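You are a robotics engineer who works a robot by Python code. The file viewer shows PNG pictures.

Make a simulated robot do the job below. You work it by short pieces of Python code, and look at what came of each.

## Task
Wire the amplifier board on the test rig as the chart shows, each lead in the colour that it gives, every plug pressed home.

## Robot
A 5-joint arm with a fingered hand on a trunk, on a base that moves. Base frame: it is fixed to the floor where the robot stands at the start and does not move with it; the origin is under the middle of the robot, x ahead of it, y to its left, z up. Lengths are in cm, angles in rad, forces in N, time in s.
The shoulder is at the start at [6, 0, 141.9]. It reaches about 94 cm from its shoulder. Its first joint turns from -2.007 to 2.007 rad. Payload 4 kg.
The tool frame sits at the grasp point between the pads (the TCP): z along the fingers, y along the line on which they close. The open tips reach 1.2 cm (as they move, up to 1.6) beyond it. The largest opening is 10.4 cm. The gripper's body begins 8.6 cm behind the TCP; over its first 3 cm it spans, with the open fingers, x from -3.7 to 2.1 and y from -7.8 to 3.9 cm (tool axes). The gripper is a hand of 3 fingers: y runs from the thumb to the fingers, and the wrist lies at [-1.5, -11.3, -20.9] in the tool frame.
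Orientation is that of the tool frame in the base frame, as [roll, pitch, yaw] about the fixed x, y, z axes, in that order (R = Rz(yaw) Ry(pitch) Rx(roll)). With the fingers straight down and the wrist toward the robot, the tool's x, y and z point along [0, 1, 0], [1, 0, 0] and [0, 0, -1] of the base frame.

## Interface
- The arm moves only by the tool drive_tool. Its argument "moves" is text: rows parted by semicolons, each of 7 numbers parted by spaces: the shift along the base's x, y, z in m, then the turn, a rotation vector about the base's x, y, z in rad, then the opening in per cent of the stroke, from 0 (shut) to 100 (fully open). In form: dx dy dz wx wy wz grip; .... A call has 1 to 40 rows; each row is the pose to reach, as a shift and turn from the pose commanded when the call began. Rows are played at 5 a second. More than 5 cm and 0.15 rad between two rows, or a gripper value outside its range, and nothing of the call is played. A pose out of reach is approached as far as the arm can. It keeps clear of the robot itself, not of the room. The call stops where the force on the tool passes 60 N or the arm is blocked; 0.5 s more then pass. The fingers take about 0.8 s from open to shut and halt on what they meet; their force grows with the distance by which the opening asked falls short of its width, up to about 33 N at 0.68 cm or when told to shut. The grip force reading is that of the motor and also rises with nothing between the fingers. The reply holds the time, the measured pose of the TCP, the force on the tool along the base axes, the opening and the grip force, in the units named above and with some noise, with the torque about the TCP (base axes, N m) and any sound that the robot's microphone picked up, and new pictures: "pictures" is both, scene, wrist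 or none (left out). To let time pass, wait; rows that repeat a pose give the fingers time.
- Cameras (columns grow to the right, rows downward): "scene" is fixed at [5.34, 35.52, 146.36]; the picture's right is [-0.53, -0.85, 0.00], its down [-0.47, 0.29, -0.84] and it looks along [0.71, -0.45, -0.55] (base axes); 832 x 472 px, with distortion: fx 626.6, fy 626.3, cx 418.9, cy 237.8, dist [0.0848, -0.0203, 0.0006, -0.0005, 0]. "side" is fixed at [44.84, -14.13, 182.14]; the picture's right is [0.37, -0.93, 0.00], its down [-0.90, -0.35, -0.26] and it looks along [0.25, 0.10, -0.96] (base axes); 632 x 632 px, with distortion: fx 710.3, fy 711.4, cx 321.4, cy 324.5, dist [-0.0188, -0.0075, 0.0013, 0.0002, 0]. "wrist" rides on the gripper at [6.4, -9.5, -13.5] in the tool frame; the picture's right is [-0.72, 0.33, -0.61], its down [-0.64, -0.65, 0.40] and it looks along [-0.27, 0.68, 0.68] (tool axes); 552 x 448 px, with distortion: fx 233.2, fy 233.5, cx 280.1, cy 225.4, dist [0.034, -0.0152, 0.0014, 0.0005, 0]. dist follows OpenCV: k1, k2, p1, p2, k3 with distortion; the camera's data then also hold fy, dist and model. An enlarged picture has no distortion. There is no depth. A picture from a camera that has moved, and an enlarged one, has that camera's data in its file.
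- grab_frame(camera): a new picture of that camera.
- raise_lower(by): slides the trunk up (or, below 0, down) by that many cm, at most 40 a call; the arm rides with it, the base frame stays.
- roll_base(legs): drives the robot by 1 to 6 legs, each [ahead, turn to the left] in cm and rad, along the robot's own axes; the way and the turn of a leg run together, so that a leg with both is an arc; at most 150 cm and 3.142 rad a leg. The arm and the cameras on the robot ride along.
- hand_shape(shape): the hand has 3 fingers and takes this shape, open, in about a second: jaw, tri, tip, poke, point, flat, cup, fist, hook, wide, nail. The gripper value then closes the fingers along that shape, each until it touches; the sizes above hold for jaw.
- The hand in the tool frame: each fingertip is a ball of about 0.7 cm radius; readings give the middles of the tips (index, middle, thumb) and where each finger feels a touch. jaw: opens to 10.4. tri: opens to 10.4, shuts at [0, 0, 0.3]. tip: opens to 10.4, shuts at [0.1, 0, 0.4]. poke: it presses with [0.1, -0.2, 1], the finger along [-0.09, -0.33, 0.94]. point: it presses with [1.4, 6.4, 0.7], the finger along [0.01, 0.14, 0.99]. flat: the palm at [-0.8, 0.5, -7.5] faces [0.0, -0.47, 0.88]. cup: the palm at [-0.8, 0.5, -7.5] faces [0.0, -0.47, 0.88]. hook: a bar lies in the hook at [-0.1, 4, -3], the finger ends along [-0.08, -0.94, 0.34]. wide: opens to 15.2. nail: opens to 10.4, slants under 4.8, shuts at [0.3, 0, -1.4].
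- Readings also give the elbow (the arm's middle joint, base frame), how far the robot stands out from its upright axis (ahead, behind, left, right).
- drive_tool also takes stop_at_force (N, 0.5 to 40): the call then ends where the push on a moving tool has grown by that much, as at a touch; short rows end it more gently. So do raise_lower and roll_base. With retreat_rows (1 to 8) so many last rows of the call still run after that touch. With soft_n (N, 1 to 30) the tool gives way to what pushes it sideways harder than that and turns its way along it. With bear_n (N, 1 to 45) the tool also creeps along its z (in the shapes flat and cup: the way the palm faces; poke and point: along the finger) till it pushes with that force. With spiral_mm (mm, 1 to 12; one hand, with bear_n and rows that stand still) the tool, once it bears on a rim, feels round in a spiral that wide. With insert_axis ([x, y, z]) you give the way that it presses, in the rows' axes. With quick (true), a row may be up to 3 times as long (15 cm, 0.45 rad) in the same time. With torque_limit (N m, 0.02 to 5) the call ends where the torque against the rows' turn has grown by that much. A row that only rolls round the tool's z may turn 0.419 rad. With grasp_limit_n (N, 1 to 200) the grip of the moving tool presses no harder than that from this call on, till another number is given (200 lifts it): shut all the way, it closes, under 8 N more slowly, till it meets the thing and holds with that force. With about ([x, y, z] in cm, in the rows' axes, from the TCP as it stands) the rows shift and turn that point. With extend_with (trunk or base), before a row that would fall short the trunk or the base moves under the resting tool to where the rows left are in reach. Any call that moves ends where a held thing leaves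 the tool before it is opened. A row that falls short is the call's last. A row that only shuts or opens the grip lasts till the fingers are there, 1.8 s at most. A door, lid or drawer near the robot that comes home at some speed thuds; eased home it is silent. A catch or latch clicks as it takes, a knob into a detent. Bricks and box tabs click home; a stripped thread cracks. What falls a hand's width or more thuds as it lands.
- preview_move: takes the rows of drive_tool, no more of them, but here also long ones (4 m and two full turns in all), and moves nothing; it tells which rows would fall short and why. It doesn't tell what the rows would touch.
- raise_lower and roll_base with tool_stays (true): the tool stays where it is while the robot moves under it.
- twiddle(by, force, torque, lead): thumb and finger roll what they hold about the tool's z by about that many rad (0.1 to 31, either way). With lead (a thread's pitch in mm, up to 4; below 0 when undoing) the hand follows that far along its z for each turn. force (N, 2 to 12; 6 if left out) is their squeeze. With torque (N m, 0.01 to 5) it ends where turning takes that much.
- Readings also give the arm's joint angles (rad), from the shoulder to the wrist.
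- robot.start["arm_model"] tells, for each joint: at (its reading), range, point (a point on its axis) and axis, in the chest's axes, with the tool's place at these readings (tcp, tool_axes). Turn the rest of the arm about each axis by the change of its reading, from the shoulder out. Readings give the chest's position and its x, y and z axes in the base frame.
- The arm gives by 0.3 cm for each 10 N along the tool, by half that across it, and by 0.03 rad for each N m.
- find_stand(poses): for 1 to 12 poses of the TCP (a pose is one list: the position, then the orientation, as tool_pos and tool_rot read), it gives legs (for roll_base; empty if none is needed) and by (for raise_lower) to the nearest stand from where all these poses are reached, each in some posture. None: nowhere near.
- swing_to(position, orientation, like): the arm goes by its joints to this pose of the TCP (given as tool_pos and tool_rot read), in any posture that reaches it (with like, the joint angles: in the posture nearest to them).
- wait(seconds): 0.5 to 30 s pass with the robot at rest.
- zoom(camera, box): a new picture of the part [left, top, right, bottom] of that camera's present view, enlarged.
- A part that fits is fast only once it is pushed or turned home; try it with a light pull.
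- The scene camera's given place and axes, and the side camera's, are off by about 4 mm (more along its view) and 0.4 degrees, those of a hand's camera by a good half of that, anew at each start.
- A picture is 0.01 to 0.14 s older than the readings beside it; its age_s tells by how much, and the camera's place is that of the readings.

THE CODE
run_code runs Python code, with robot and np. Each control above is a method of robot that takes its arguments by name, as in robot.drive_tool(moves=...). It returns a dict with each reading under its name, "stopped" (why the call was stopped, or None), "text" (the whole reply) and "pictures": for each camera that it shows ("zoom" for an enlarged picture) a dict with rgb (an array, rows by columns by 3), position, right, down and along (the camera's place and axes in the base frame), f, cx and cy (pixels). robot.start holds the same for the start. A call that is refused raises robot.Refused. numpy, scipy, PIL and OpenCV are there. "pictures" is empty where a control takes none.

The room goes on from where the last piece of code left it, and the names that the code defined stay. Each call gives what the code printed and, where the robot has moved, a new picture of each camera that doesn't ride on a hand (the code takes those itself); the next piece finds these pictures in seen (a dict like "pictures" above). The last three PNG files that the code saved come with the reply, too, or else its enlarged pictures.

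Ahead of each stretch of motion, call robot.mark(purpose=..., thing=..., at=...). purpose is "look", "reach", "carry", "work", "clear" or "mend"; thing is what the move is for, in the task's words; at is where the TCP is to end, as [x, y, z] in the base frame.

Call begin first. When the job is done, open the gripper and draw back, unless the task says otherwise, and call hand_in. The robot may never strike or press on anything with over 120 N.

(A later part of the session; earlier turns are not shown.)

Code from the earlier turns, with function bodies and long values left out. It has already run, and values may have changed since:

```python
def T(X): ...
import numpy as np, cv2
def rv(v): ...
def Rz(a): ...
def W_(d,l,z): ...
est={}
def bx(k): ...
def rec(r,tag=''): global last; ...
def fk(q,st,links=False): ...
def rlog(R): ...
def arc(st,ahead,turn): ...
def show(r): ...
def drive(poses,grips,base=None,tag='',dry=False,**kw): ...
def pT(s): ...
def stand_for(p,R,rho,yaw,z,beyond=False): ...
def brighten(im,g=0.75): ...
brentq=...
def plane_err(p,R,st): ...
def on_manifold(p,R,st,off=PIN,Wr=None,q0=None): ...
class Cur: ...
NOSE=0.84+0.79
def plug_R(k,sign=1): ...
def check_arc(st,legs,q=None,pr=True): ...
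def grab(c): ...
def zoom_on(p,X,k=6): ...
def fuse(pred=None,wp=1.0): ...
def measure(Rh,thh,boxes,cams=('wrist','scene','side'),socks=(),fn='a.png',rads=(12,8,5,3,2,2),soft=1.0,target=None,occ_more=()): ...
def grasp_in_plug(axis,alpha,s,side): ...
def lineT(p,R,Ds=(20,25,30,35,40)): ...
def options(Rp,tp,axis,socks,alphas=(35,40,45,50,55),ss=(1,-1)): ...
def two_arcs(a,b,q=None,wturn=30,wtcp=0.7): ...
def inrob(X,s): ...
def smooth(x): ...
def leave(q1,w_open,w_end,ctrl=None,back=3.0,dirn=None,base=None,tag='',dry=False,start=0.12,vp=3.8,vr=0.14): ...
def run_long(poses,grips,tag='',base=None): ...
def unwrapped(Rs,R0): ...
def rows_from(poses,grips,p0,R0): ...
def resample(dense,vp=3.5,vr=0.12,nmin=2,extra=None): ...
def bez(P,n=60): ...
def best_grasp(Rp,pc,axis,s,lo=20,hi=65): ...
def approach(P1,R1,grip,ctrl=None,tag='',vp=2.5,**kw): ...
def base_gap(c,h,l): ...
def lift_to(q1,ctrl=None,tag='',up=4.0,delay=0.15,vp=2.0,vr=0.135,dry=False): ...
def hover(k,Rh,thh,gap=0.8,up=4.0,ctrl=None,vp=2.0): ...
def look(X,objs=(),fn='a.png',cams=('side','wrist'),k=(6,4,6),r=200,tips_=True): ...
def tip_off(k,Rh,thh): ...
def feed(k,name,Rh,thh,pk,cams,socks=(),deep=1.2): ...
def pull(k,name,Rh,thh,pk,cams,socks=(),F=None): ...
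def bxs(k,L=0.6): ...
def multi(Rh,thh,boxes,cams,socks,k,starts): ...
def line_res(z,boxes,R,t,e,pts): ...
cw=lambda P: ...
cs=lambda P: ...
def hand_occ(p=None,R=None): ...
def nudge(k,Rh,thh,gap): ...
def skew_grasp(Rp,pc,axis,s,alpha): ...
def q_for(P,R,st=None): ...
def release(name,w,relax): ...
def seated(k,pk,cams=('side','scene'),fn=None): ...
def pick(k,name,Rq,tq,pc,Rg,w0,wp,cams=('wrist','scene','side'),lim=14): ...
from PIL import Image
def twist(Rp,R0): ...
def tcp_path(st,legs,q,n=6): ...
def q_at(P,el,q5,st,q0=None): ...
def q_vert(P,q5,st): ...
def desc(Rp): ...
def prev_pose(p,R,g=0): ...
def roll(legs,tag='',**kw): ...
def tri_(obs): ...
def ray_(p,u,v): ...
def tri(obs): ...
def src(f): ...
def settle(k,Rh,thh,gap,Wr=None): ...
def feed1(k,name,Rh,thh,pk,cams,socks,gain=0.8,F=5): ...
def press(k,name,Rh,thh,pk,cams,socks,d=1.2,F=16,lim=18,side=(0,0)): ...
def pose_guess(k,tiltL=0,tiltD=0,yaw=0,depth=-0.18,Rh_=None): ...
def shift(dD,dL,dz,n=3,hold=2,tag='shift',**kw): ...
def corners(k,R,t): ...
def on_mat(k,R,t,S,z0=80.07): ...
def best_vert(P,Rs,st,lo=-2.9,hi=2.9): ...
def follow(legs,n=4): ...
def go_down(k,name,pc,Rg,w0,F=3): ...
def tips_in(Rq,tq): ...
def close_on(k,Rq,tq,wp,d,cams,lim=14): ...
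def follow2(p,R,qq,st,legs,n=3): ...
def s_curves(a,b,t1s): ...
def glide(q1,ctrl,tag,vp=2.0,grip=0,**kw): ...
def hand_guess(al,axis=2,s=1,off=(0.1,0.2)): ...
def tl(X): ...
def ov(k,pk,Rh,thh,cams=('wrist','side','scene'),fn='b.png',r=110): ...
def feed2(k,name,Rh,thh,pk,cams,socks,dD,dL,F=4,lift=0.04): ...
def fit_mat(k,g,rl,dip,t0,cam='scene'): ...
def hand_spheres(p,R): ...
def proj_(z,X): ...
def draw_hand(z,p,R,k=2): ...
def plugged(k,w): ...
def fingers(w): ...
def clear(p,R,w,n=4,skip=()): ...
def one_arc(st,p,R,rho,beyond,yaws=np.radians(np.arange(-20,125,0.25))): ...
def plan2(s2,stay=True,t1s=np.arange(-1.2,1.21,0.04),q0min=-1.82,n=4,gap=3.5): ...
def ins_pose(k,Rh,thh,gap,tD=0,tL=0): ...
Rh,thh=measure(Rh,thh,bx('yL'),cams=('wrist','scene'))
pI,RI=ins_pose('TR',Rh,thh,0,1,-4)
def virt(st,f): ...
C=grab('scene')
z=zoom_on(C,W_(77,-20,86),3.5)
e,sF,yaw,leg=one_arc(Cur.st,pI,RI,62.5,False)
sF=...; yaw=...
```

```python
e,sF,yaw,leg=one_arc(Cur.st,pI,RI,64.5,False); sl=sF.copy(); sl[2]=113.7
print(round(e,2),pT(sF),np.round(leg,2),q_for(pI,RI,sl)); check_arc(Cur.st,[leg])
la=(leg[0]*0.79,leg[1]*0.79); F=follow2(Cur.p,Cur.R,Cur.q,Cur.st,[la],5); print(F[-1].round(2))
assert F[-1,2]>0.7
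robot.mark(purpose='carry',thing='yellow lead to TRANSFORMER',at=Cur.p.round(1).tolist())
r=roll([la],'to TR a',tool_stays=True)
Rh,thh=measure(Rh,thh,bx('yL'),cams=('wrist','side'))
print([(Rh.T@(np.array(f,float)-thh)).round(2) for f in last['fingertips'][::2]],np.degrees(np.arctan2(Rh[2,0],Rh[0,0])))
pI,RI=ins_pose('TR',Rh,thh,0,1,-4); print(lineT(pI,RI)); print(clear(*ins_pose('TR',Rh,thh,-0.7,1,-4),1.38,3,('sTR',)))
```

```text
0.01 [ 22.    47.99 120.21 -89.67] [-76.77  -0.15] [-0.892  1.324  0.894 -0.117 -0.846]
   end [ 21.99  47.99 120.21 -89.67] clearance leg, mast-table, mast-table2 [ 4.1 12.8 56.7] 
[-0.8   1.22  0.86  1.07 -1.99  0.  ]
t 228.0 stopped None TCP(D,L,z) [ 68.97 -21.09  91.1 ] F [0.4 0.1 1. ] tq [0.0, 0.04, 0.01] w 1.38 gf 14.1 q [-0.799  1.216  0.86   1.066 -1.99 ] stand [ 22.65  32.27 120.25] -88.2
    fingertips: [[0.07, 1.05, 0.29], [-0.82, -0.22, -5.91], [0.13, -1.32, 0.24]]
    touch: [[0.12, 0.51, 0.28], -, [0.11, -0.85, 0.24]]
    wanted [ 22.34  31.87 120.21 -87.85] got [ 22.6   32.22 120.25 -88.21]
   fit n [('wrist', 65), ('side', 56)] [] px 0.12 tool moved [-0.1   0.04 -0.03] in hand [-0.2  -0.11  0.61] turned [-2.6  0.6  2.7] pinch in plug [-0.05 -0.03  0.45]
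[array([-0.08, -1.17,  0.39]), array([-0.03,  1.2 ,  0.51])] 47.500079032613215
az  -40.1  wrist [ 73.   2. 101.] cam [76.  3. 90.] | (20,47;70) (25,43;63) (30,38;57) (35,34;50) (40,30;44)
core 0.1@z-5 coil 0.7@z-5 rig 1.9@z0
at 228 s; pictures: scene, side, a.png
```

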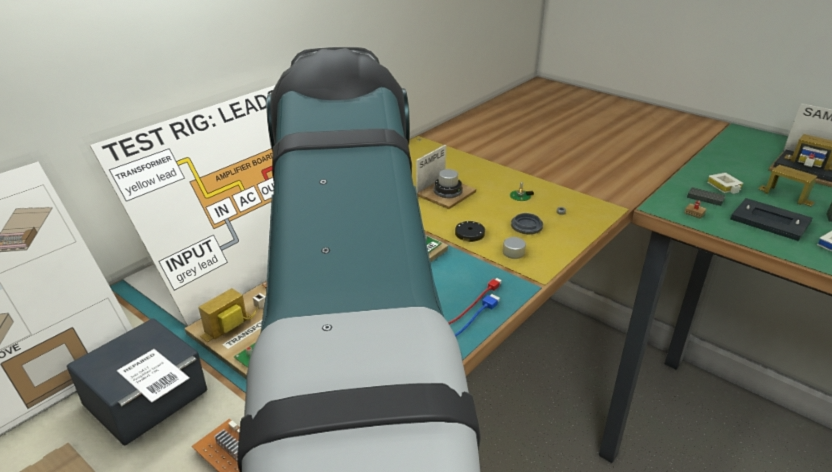

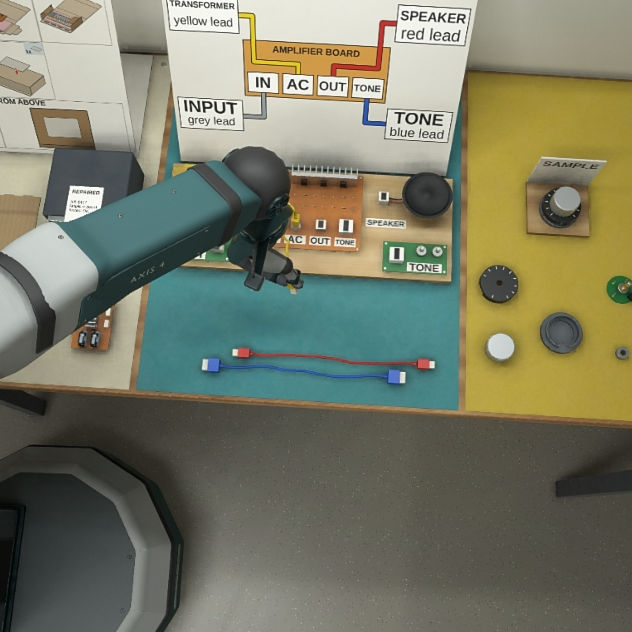

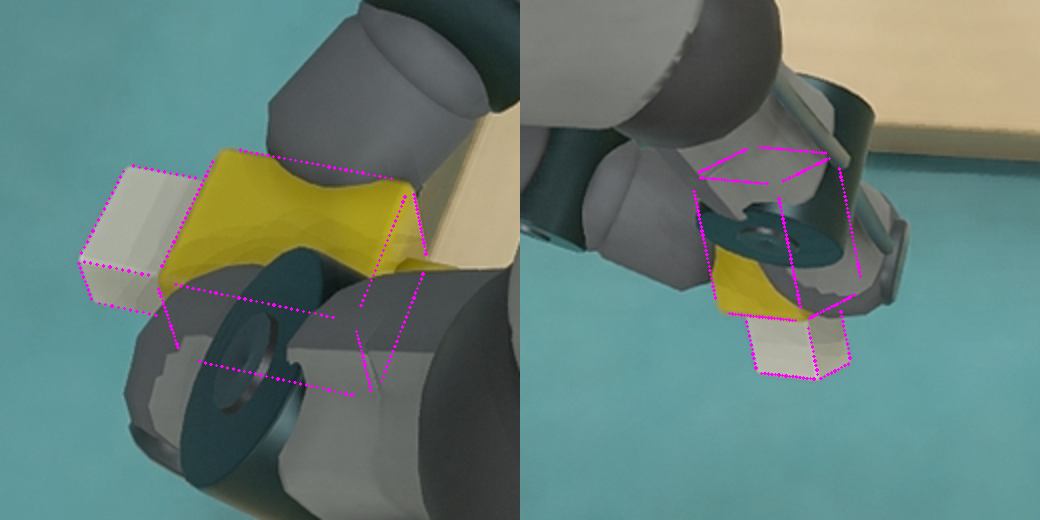

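```python
pI,RI=ins_pose('TR',Rh,thh,0.9,3.5,-4.5); print(lineT(pI,RI)); print(clear(*ins_pose('TR',Rh,thh,-0.7,3.5,-4.5),1.38,3,('sTR',)))
e,sF,yaw,legB=one_arc(Cur.st,pI,RI,64.0,False); sl=sF.copy(); sl[2]=Cur.st[2]-6.5
print(round(e,2),pT(sF),np.round(legB,2)); check_arc(Cur.st,[legB]); qF=q_for(pI,RI,sl); print(qF)
p1,R1=fk(qF,Cur.st); print(T(p1),clear(p1,R1,1.38,3))
for u in (0.33,0.66,1): pp,RR=fk(qF,arc(Cur.st,legB[0]*u,legB[1]*u)); print(T(pp).round(1),clear(pp,RR,1.38,2))
```

```text
az  -38.5  wrist [ 73.   1. 102.] cam [76.  2. 91.] | (20,43;68) (25,39;62) (30,35;55) (35,31;49) (40,27;43)
core 0.2@z-5 coil 1.0@z-5 rig 1.9@z0
0.0 [  26.95   45.55  120.22 -128.77] [-14.32  -0.71]
   end [  26.95   45.55  120.22 -128.77] clearance leg, mast-table, mast-table2 [ 0.8  6.1 99. ] 
[-1.577  1.257  0.966 -0.057 -0.854]
[104.141  27.641  92.514] chart -9.3@z0 mat 11.4@z0 rig 31.1@z0
[101.3  13.6  92.5] chart -6.6@z0 mat 11.4@z0
[95.2  0.5 92.5] chart -1.2@z-3 core 8.3@z0
[ 86.  -11.   92.5] core 5.4@z0 coil 7.0@z0
at 228 s; pictures: none, as the robot has not moved
```

```python
def leg_to_line(p,R,turn,lo=-40,hi=40):
    f=lambda l: plane_err(p,R,arc(Cur.st,l,turn))
    return (brentq(f,lo,hi),turn)
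from scipy.optimize import brentq
for turn in (1e-4,0.04,-0.04):
    legB=leg_to_line(pI,RI,turn,-30,0); sF=arc(Cur.st,*legB); sl=sF.copy(); sl[2]-=6.5; qF=q_for(pI,RI,sl)
    print(np.round(legB,2),pT(sF),qF,np.round(check_arc(Cur.st,[legB],None,False)[1],1),T(fk(qF,Cur.st)[0]).round(1))
```

```text
[-15.41   0.  ] [ 22.02  47.66 120.22 -88.2 ] [-0.869  1.307  0.862 -0.003 -0.854] [ 4.  17.4 99. ] [ 86.4 -26.4  92.5]
[-15.46   0.04] [ 21.71  47.7  120.22 -85.92] [-0.829  1.311  0.854  0.001 -0.854] [ 4.2 17.4 99. ] [ 84.4 -29.   92.5]
[-15.35  -0.04] [ 22.33  47.6  120.22 -90.5 ] [-0.909  1.303  0.87  -0.007 -0.854] [ 3.8 17.3 99. ] [ 88.4 -23.8  92.5]
at 228 s; pictures: none, as the robot has not moved
```

```python
legB=leg_to_line(pI,RI,0.02,-30,0); sF=arc(Cur.st,*legB); sl=sF.copy(); sl[2]-=6.5; qF=q_for(pI,RI,sl)
robot.mark(purpose='carry',thing='yellow lead to TRANSFORMER',at=pI.round(1).tolist())
glide(qF,[W_(74,-24,94.5),W_(82,-27,94)],'lean yL',vp=2.2)
r=roll([legB],'to TR b')
Rh,thh=measure(Rh,thh,bx('yL'),cams=('wrist','side'))
print([(Rh.T@(np.array(f,float)-thh)).round(2) for f in last['fingertips'][::2]],np.degrees(np.arctan2(Rh[2,0],Rh[0,0])),tip_off('TR',Rh,thh))
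Image.fromarray(brighten(grab('wrist')['rgb'])).resize((1104,896)).save('b.png')
z=zoom_on(grab('side'),W_(83,-15,86),4); Image.fromarray(z['rgb']).resize((900,900)).save('c.png')
```

```text
t 231.8 stopped None TCP(D,L,z) [ 85.62 -27.74  92.57] F [-0.7  0.3 -0.7] tq [-0.02, 0.0, 0.02] w 1.38 gf 13.8 q [-0.85   1.311  0.855  0.003 -0.857] stand [ 22.72  32.22 120.36] -88.25
    fingertips: [[0.2, 0.98, 0.3], [-0.82, -0.22, -5.91], [0.02, -1.31, 0.21]]
    touch: [[0.12, 0.59, 0.26], -, [-0.03, -0.82, 0.17]]
    joints allow a turn about the tool's z of: [0.0, 0.0]
    off aim [ 0.12 -0.05 -0.02] [-0.05  0.14  0.1 ]
t 234.5 stopped None TCP(D,L,z) [ 86.2  -11.01  92.37] F [ 0.4 -0.2 -0.6] tq [0.01, 0.02, 0.0] w 1.38 gf 13.6 q [-0.85   1.311  0.855  0.    -0.859] stand [ 22.09  47.73 120.11] -87.11
    fingertips: [[0.2, 0.98, 0.3], [-0.82, -0.22, -5.91], [-0.17, -1.36, 0.13]]
    touch: [[0.05, 0.62, 0.32], -, [-0.04, -0.76, 0.2]]
    wanted [ 22.01  47.6  120.28 -87.1 ] got [ 22.03  47.69 120.17 -87.09]
   fit n [('wrist', 87), ('side', 117)] [] px 0.36 tool moved [-0.07  0.03 -0.03] in hand [-0.21 -0.08  0.6 ] turned [ 0.9  2.  -7.8] pinch in plug [-0.1   0.03  0.44]
[array([-0.06, -1.11,  0.39]), array([-0.15,  1.26,  0.49])] 45.85282432914685 [0.005 0.285 7.51 ]
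at 235 s; pictures: scene, side, a.png, b.png, c.png
```

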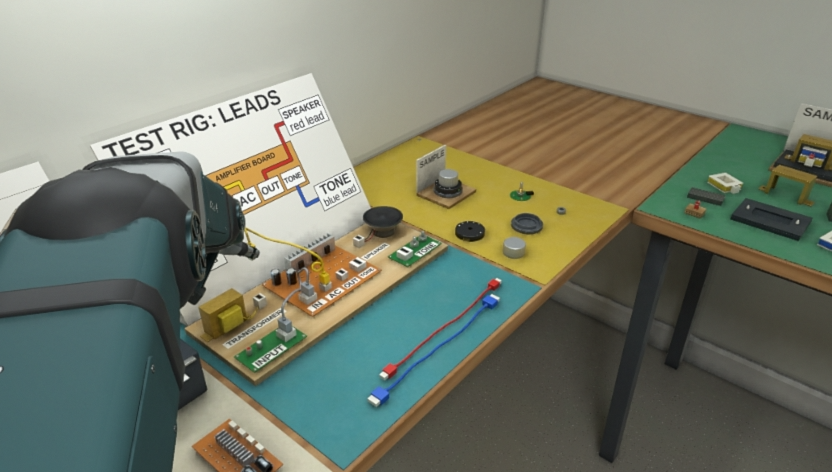

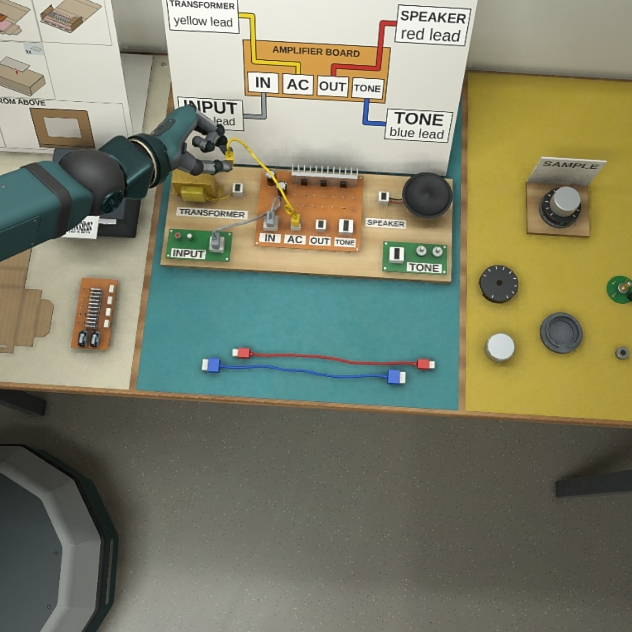

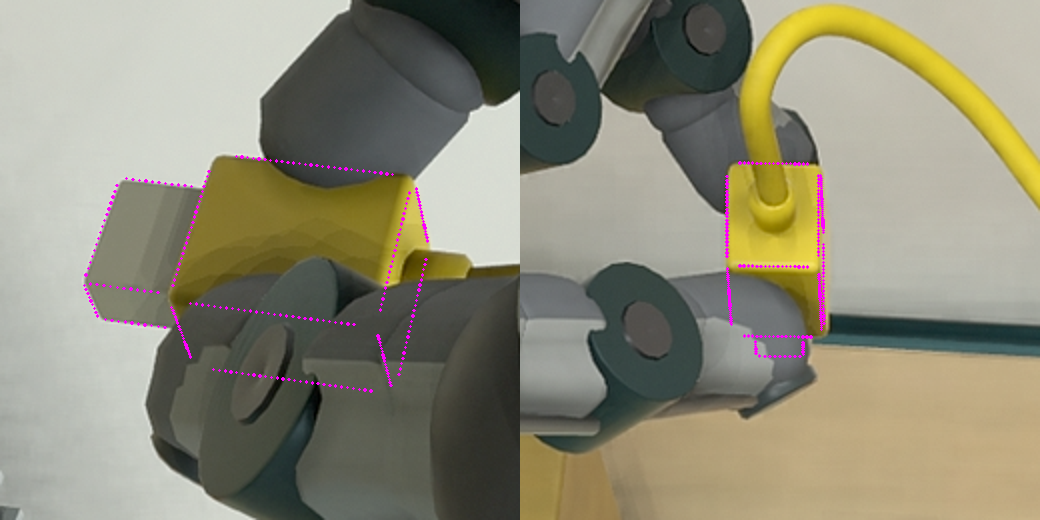

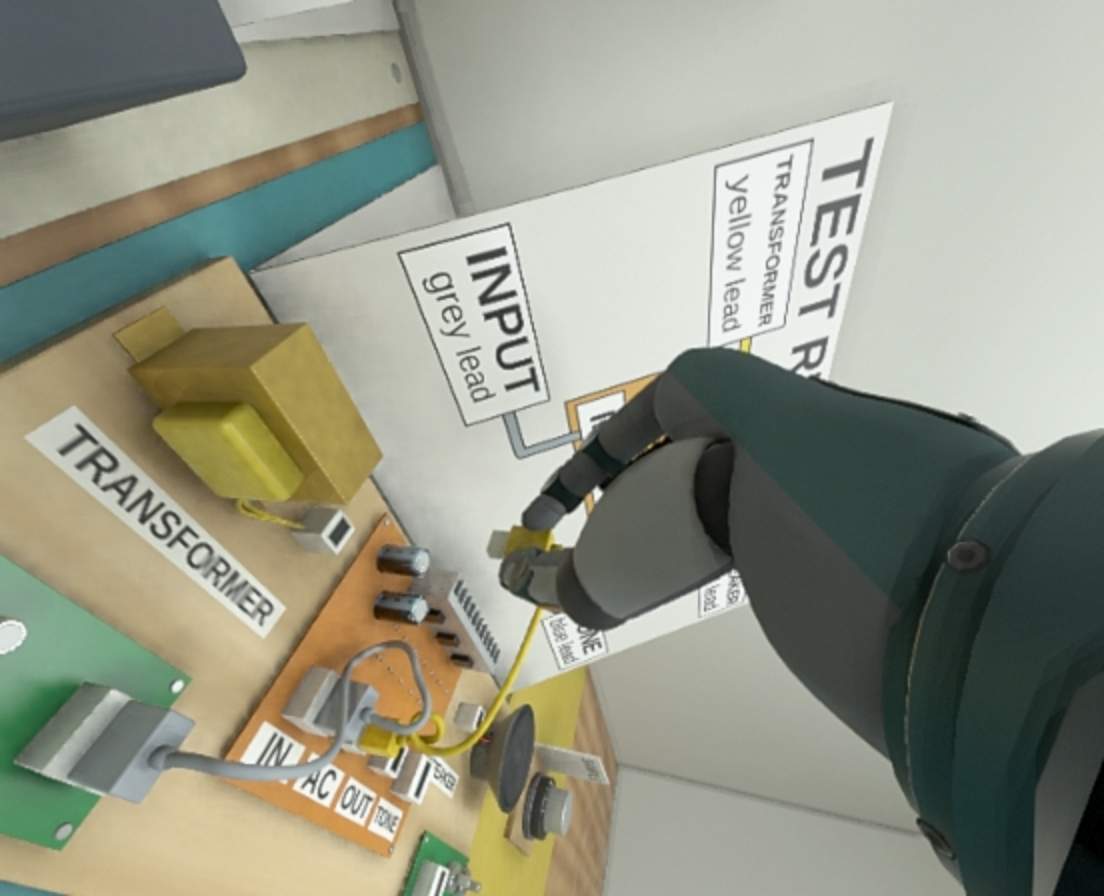

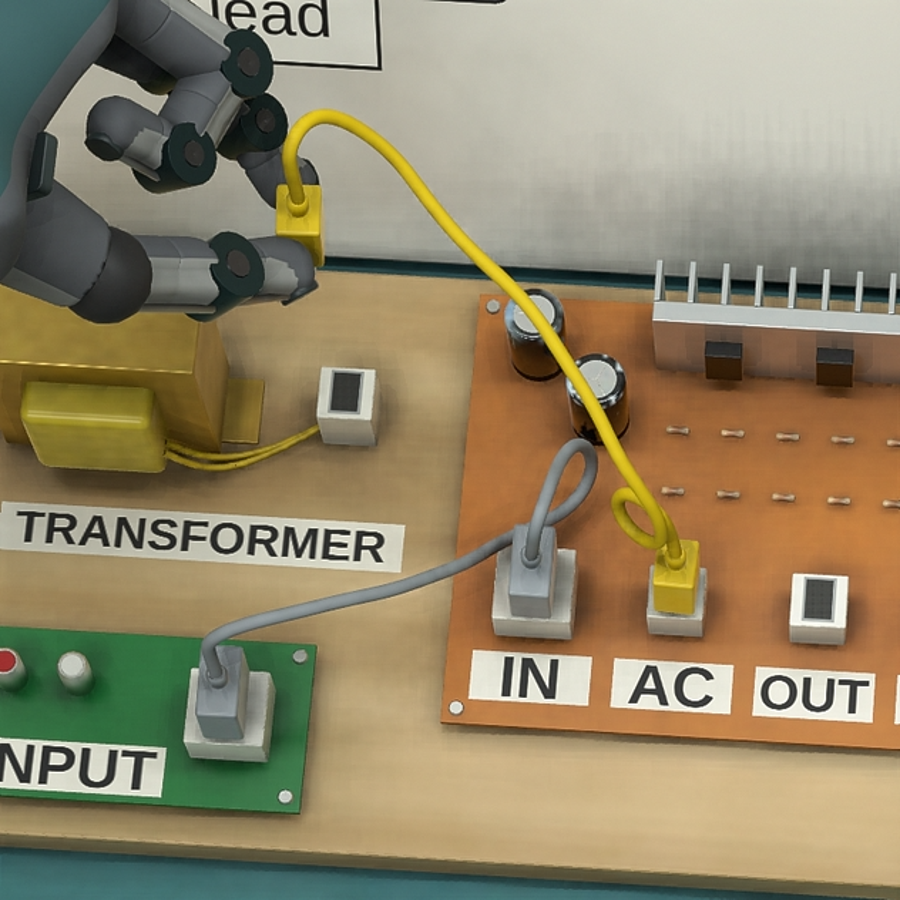

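```python
r=rec(robot.raise_lower(by=-6.2),'trunk down'); show(r); fuse()
for i in range(2): Rh,thh=measure(Rh,thh,bx('yL'),cams=('wrist','side','scene'),socks=('TR',),target='TR')
print([(Rh.T@(np.array(f,float)-thh)).round(2) for f in last['fingertips'][::2]],np.degrees(np.arctan2(Rh[2,0],Rh[0,0])))
z=zoom_on(grab('side'),W_(83,-15,86),4); Image.fromarray(z['rgb']).resize((900,900)).save('c.png')
ov('TR','yL',Rh,thh)
```

```text
t 236.2 stopped None TCP(D,L,z) [ 86.11 -11.02  86.32] F [-1.  -0.1  0.9] tq [-0.01, -0.01, 0.0] w 1.38 gf 14.0 q [-0.85   1.304  0.862  0.    -0.859] stand [ 22.07  47.75 113.82] -87.16
    fingertips: [[0.2, 0.98, 0.3], [-0.82, -0.22, -5.91], [-0.17, -1.36, 0.13]]
    touch: [[0.07, 0.64, 0.32], -, [0.03, -0.84, 0.17]]
   fit n [('wrist', 87), ('side', 128), ('scene', 49)] ['TR'] px 0.24 tool moved [-0.02 -0.04 -0.01] in hand [-0.21 -0.08  0.6 ] turned [-0.9 -3.5  0.5] pinch in plug [-0.13  0.03  0.43]
   tip minus socket (D,L,z) [-0.    0.18  1.45] turn off (about D,L,z) deg [1.6 0.6 5.4]
   fit n [('wrist', 87), ('side', 128), ('scene', 46)] ['TR'] px 0.25 tool moved [ 0.  0. -0.] in hand [-0.21 -0.08  0.59] turned [ 0.1 -0.   0.1] pinch in plug [-0.13  0.04  0.43]
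   tip minus socket (D,L,z) [0.   0.18 1.45] turn off (about D,L,z) deg [1.6 0.6 5.3]
[array([-0.07, -1.1 ,  0.39]), array([-0.19,  1.27,  0.47])] 49.37598038418377
at 237 s; pictures: scene, side, a.png, c.png, b.png
```

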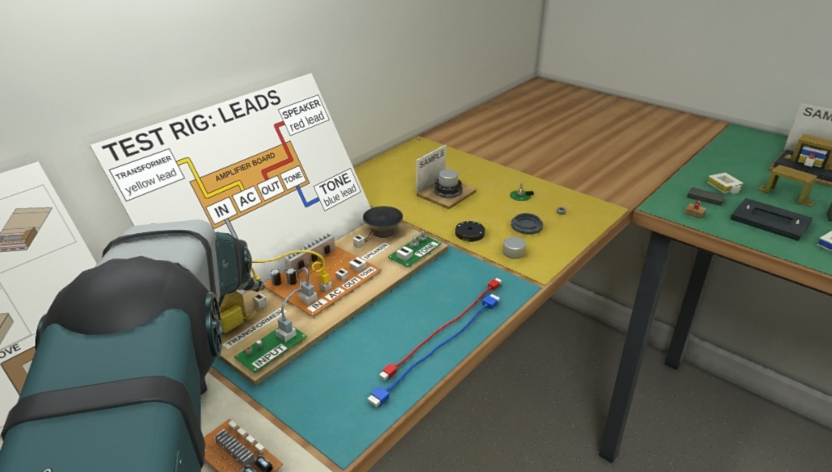

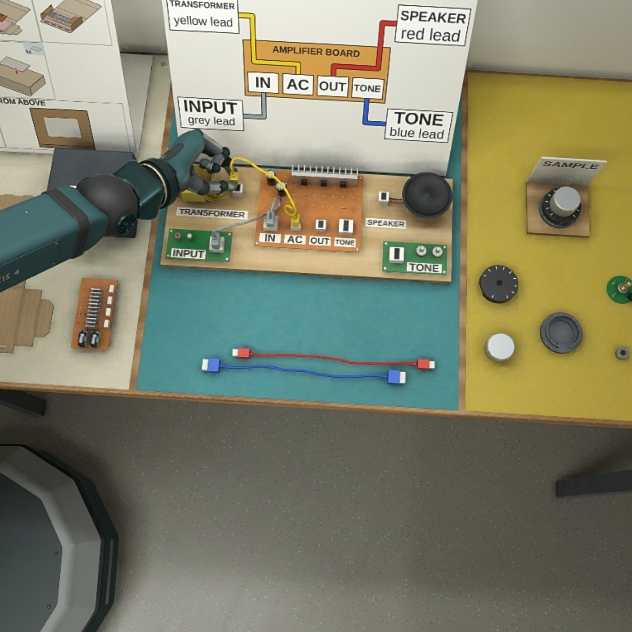

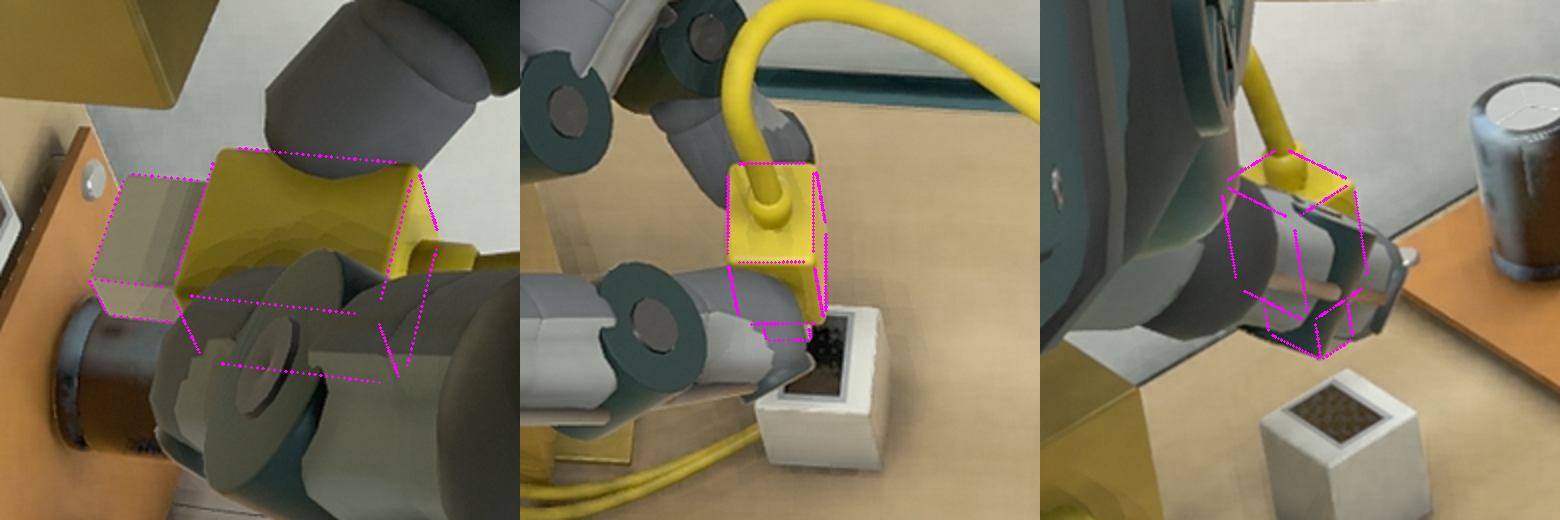

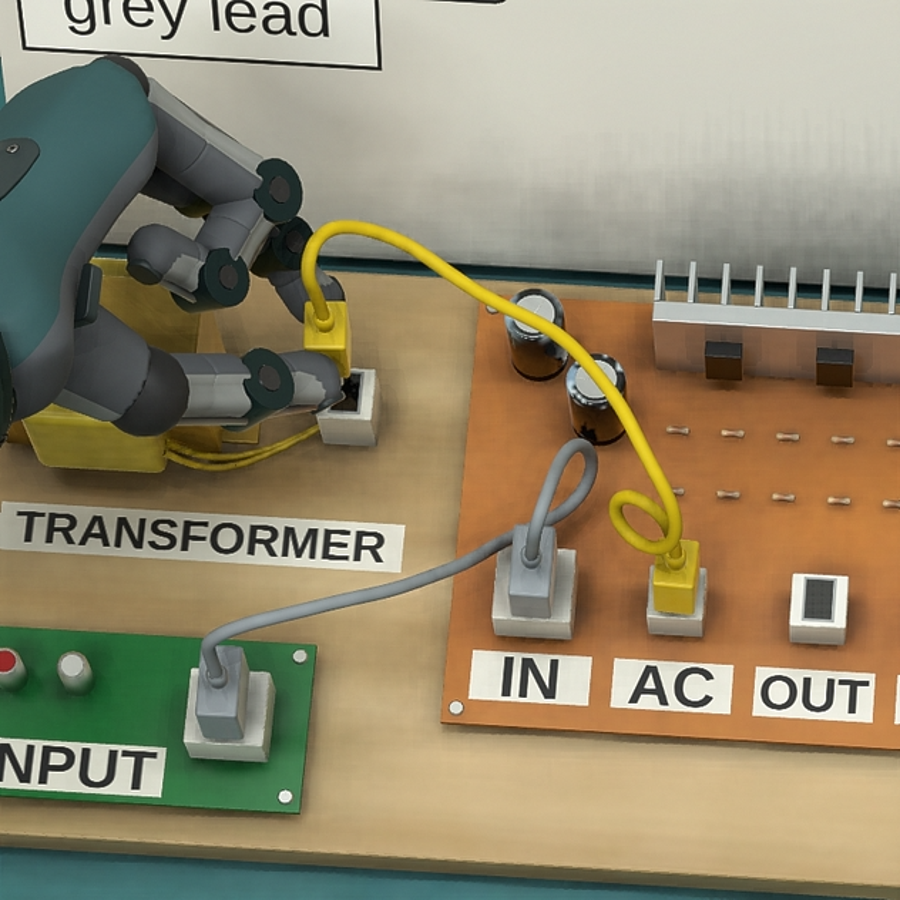

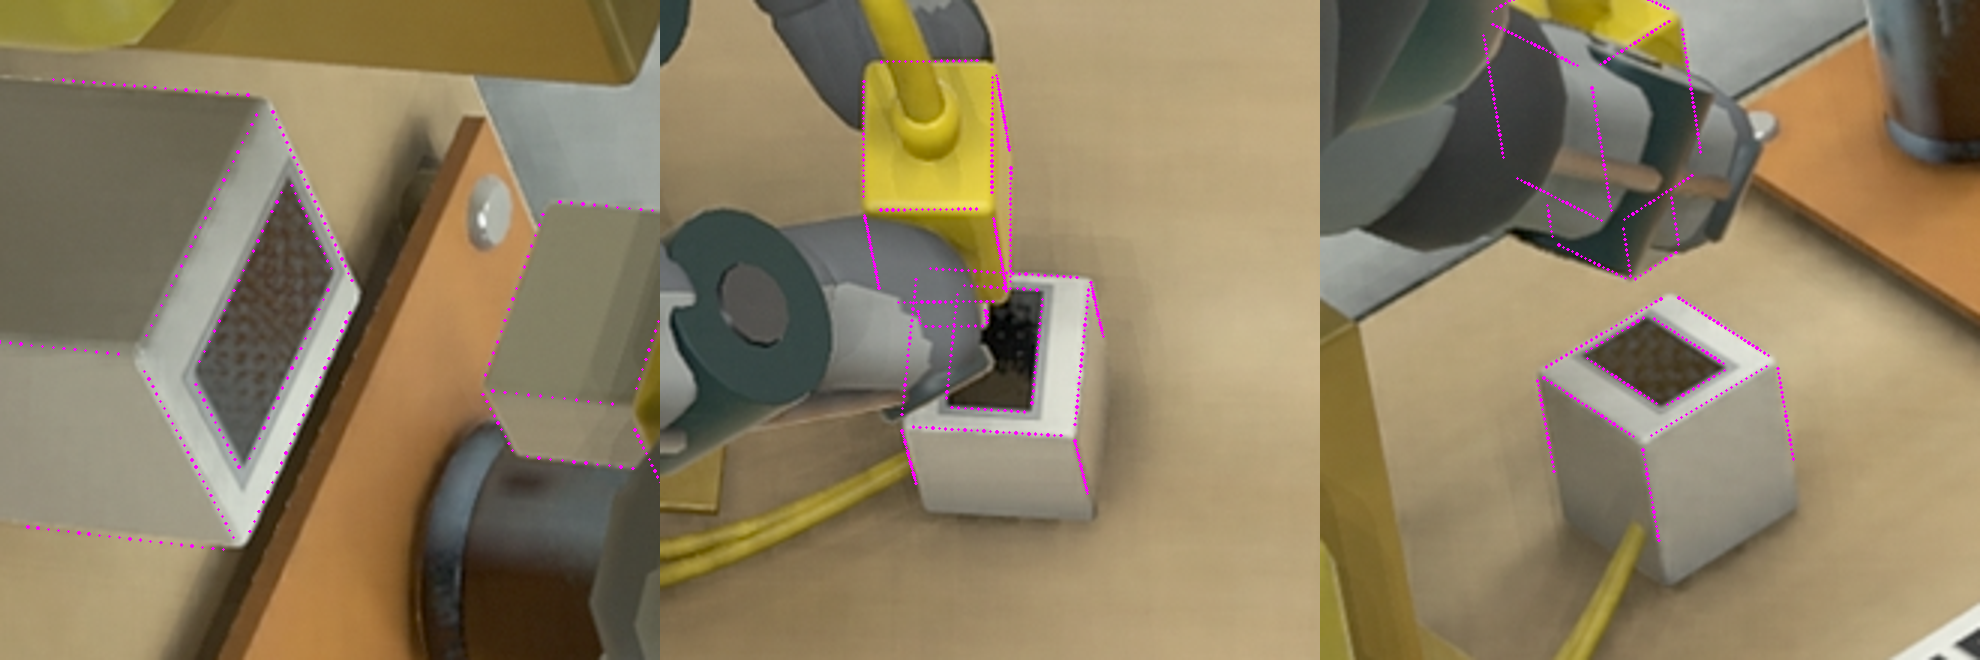

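```python
def target(k,Rh,thh,gap,tD,tL,wz=2.0,yaw=0):
    p,R=ins_pose(k,Rh,thh,gap,tD,tL); off=thh+Rh[:,0]*NOSE
    (a,B),q,e,er=on_manifold(est[k][:3]+[0,0,gap],Rz(np.radians(yaw))@R,Cur.st,off,np.diag([1,1,wz]))
    R0=plug_R(k); Rp=B@Rh
    if R0[:,1]@Rp[:,1]<0: R0=R0@np.diag([1,-1,-1])
    return a,B,q,np.degrees(T(rlog(Rp@R0.T))).round(1)
print(lineT(*ins_pose('TR',Rh,thh,0,3,-4.5)))
for tD,tL,wz in ((3,-4.5,2),(0,-3,2),(0,0,2),(0,-2,1),(1,-3,1.4)):
    a,B,q,tn=target('TR',Rh,thh,-0.7,tD,tL,wz); print(tD,tL,wz,tn,q,clear(a,B,1.38,2,('sTR',)))
```

```text
az  -41.1  wrist [ 73.   2. 100.] cam [77.  3. 90.] | (20,48;70) (25,44;64) (30,39;57) (35,35;50) (40,31;44)
3 -4.5 2 [ 4.7 -5.8  0.7] [-0.84   1.346  0.864 -0.092 -0.726] core 0.3@z-5 coil 0.9@z-5
0 -3 2 [ 3.5 -5.5  1.5] [-0.842  1.343  0.878 -0.114 -0.748] core 0.3@z-5 coil 0.8@z-5
0 0 2 [ 4.4 -3.2  1.9] [-0.842  1.355  0.829 -0.035 -0.763] core 0.2@z-5 coil 1.0@z-5
0 -2 1 [ 1.8 -3.4  3.3] [-0.845  1.345  0.871 -0.1   -0.802] core 0.2@z-5 coil 0.8@z-5
1 -3 1.4 [ 3.2 -4.7  2. ] [-0.842  1.345  0.869 -0.099 -0.763] core 0.3@z-5 coil 0.8@z-5
at 237 s; pictures: none, as the robot has not moved
```

```python
def settle2(k,Rh,thh,gap,tD,tL,wz,us=(0.4,0.8,1,1)):
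    a,B,q,tn=target(k,Rh,thh,gap,tD,tL,wz); print('   aim turn',tn); b=(Cur.p.copy(),Cur.R.copy()); w=rlog(B@b[1].T); d=a-b[0]
    r=drive([(b[0]+d*np.array([min(1,1.6*u),min(1,1.6*u),u]),rv(w*min(1,1.3*u))@b[1]) for u in us],0,b,'settle '+k,stop_at_force=5); fuse(); return r
robot.mark(purpose='carry',thing='yellow lead to TRANSFORMER',at=target('TR',Rh,thh,0.22,1,-3,1.4)[0].round(1).tolist())
settle2('TR',Rh,thh,0.22,1,-3,1.4)
for i in range(2): Rh,thh=measure(Rh,thh,bx('yL'),cams=('wrist','side','scene'),socks=('TR',),target='TR')
ov('TR','yL',Rh,thh)
```

```text
aim turn [ 3.2 -4.7  2. ]
t 237.6 stopped None TCP(D,L,z) [ 85.9  -11.32  85.11] F [-0.5  1.5  0.1] tq [-0.02, 0.01, 0.01] w 1.38 gf 14.4 q [-0.841  1.325  0.887 -0.094 -0.761] stand [ 21.94  47.52 114.02] -86.97
    fingertips: [[0.2, 0.98, 0.3], [-0.82, -0.22, -5.91], [-0.17, -1.36, 0.13]]
    touch: [[0.11, 0.56, 0.31], -, [0.01, -0.79, 0.14]]
    joints allow a turn about the tool's z of: [0.0, 0.0]
   fit n [('wrist', 85), ('side', 124), ('scene', 40)] ['TR'] px 0.27 tool moved [-0.11  0.05 -0.03] in hand [-0.23 -0.06  0.62] turned [ 0.2 -0.2  0. ] pinch in plug [-0.13  0.05  0.46]
   tip minus socket (D,L,z) [-0.06 -0.04  0.18] turn off (about D,L,z) deg [ 3.2 -4.5  1.8]
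   fit n [('wrist', 86), ('side', 123), ('scene', 42)] ['TR'] px 0.27 tool moved [-0.01  0.01  0.  ] in hand [-0.23 -0.05  0.63] turned [-0. -0. -0.] pinch in plug [-0.14  0.06  0.47]
   tip minus socket (D,L,z) [-0.06 -0.04  0.18] turn off (about D,L,z) deg [ 3.1 -4.6  1.8]
at 238 s; pictures: scene, side, a.png, b.png
```

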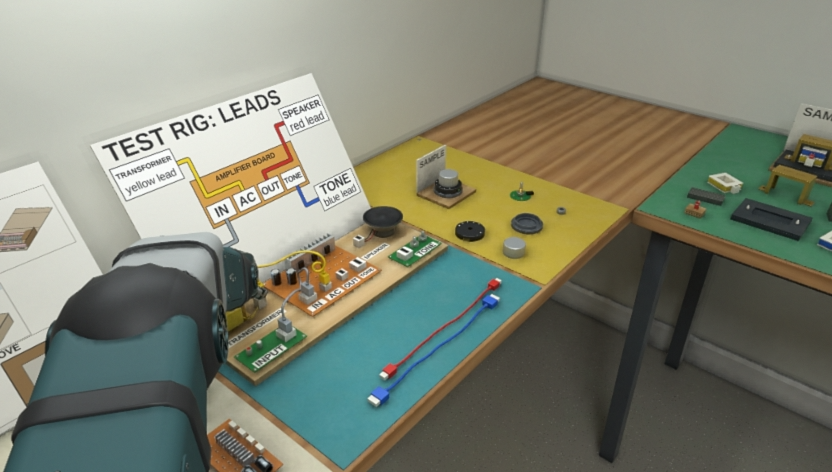

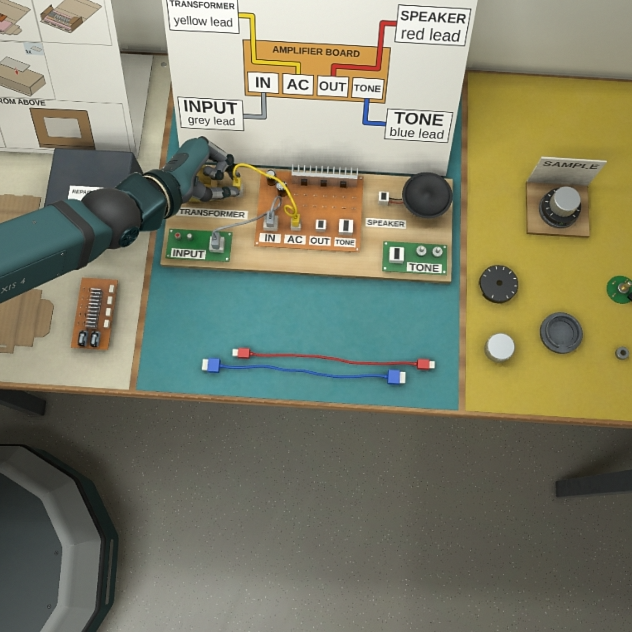

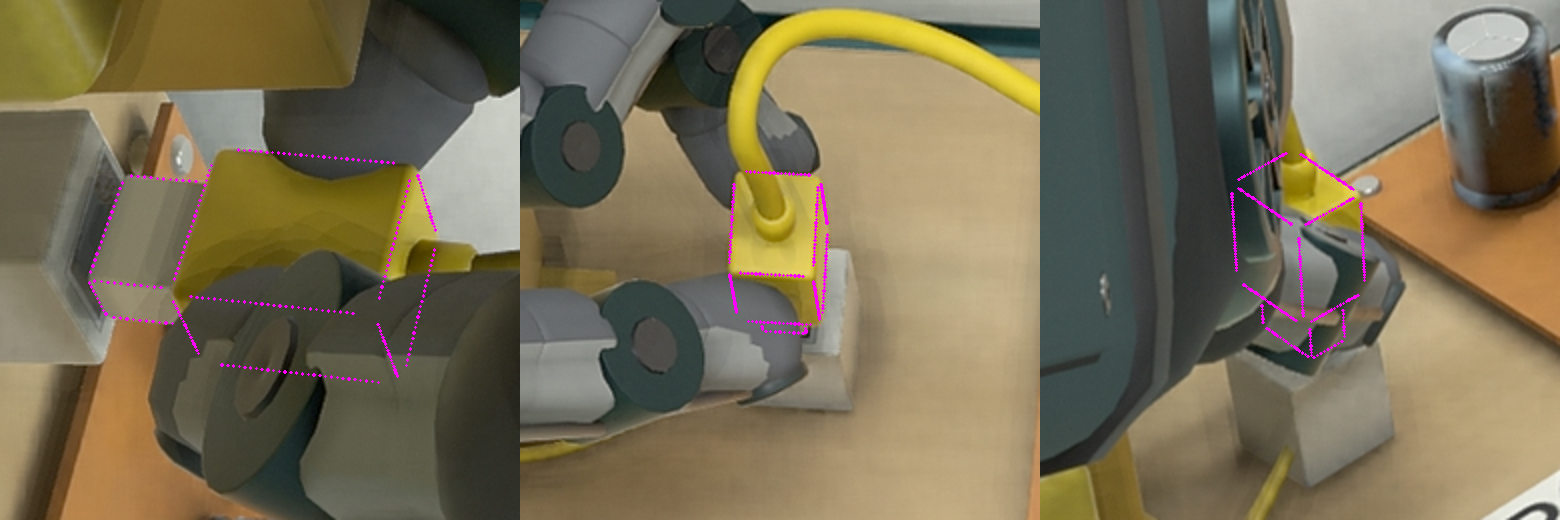

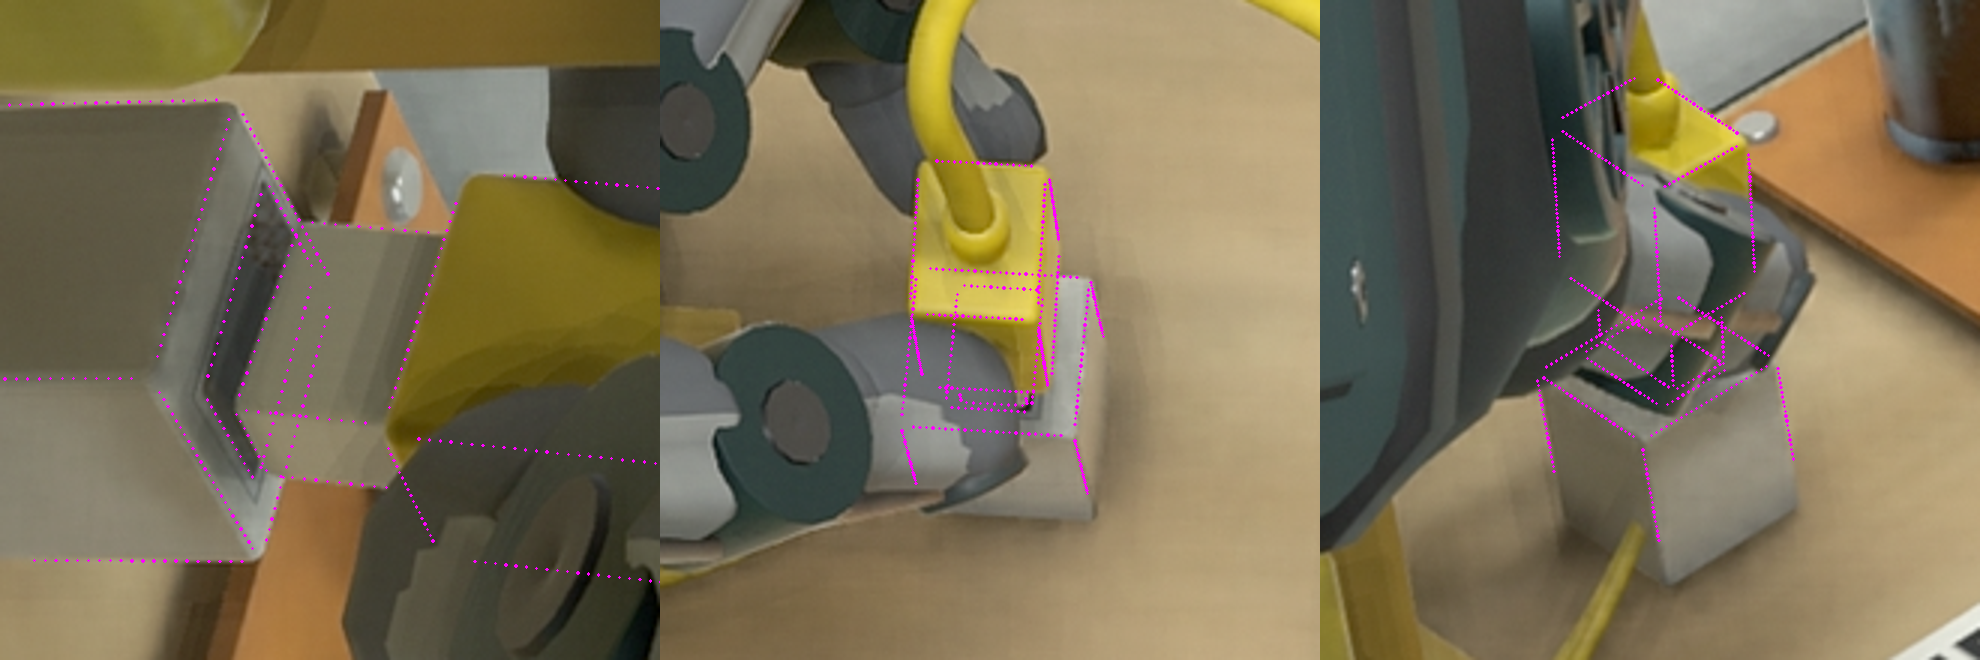

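```python
def feed3(k,name,Rh,thh,pk,cams,socks,dD,dL,F=4):
    o=tip_off(k,Rh,thh); zs=[o[2]*0.8,o[2]*0.5,0.0,-0.12,-0.26,-0.4,-0.55]
    b=(Cur.p.copy(),Cur.R.copy()); poses=[(b[0]+W_(dD,dL,g-o[2]),b[1]) for g in zs]
    robot.mark(purpose='work',thing=name,at=poses[-1][0].round(1).tolist())
    r=drive(poses,0,b,'in '+k,stop_at_force=F); fuse()
    return measure(Rh,thh,bx(pk)[:1],cams=cams,socks=socks,target=k)
Rh,thh=feed3('TR','yellow plug into TRANSFORMER',Rh,thh,'yL',('wrist','side'),('TR',),0.055,0.035)
ov('TR','yL',Rh,thh)
```

```text
t 239.8 stopped stopped in row 7: the force on the tool changed by as much as was asked; the commanded pose now lies on the row's line, as far along as the tool got TCP(D,L,z) [ 86.   -11.13  84.73] F [ 0.6 -0.1  1.1] tq [0.01, 0.0, 0.02] w 1.38 gf 13.4 q [-0.843  1.337  0.873 -0.093 -0.761] stand [ 21.97  47.78 113.96] -87.08
    fingertips: [[0.23, 1.15, 0.38], [-0.82, -0.22, -5.91], [-0.06, -1.27, 0.2]]
    touch: [[0.05, 0.73, 0.37], -, [0.04, -0.61, 0.25]]
    joints allow a turn about the tool's z of: [0.0, 0.0]
    stopped in row 7: the force on the tool changed by as much as was asked; the commanded pose now lies on the row's line, as far along as the tool got
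   fit n [('wrist', 42), ('side', 123)] ['TR'] px 0.23 tool moved [-0.11  0.04  0.03] in hand [-0.28 -0.    0.63] turned [ 0.3 -0.6 -1.5] pinch in plug [-0.02 -0.05  0.5 ]
   tip minus socket (D,L,z) [ 0.02 -0.02 -0.16] turn off (about D,L,z) deg [ 2.6 -3.3  2.9]
at 240 s; pictures: scene, side, a.png, b.png
```

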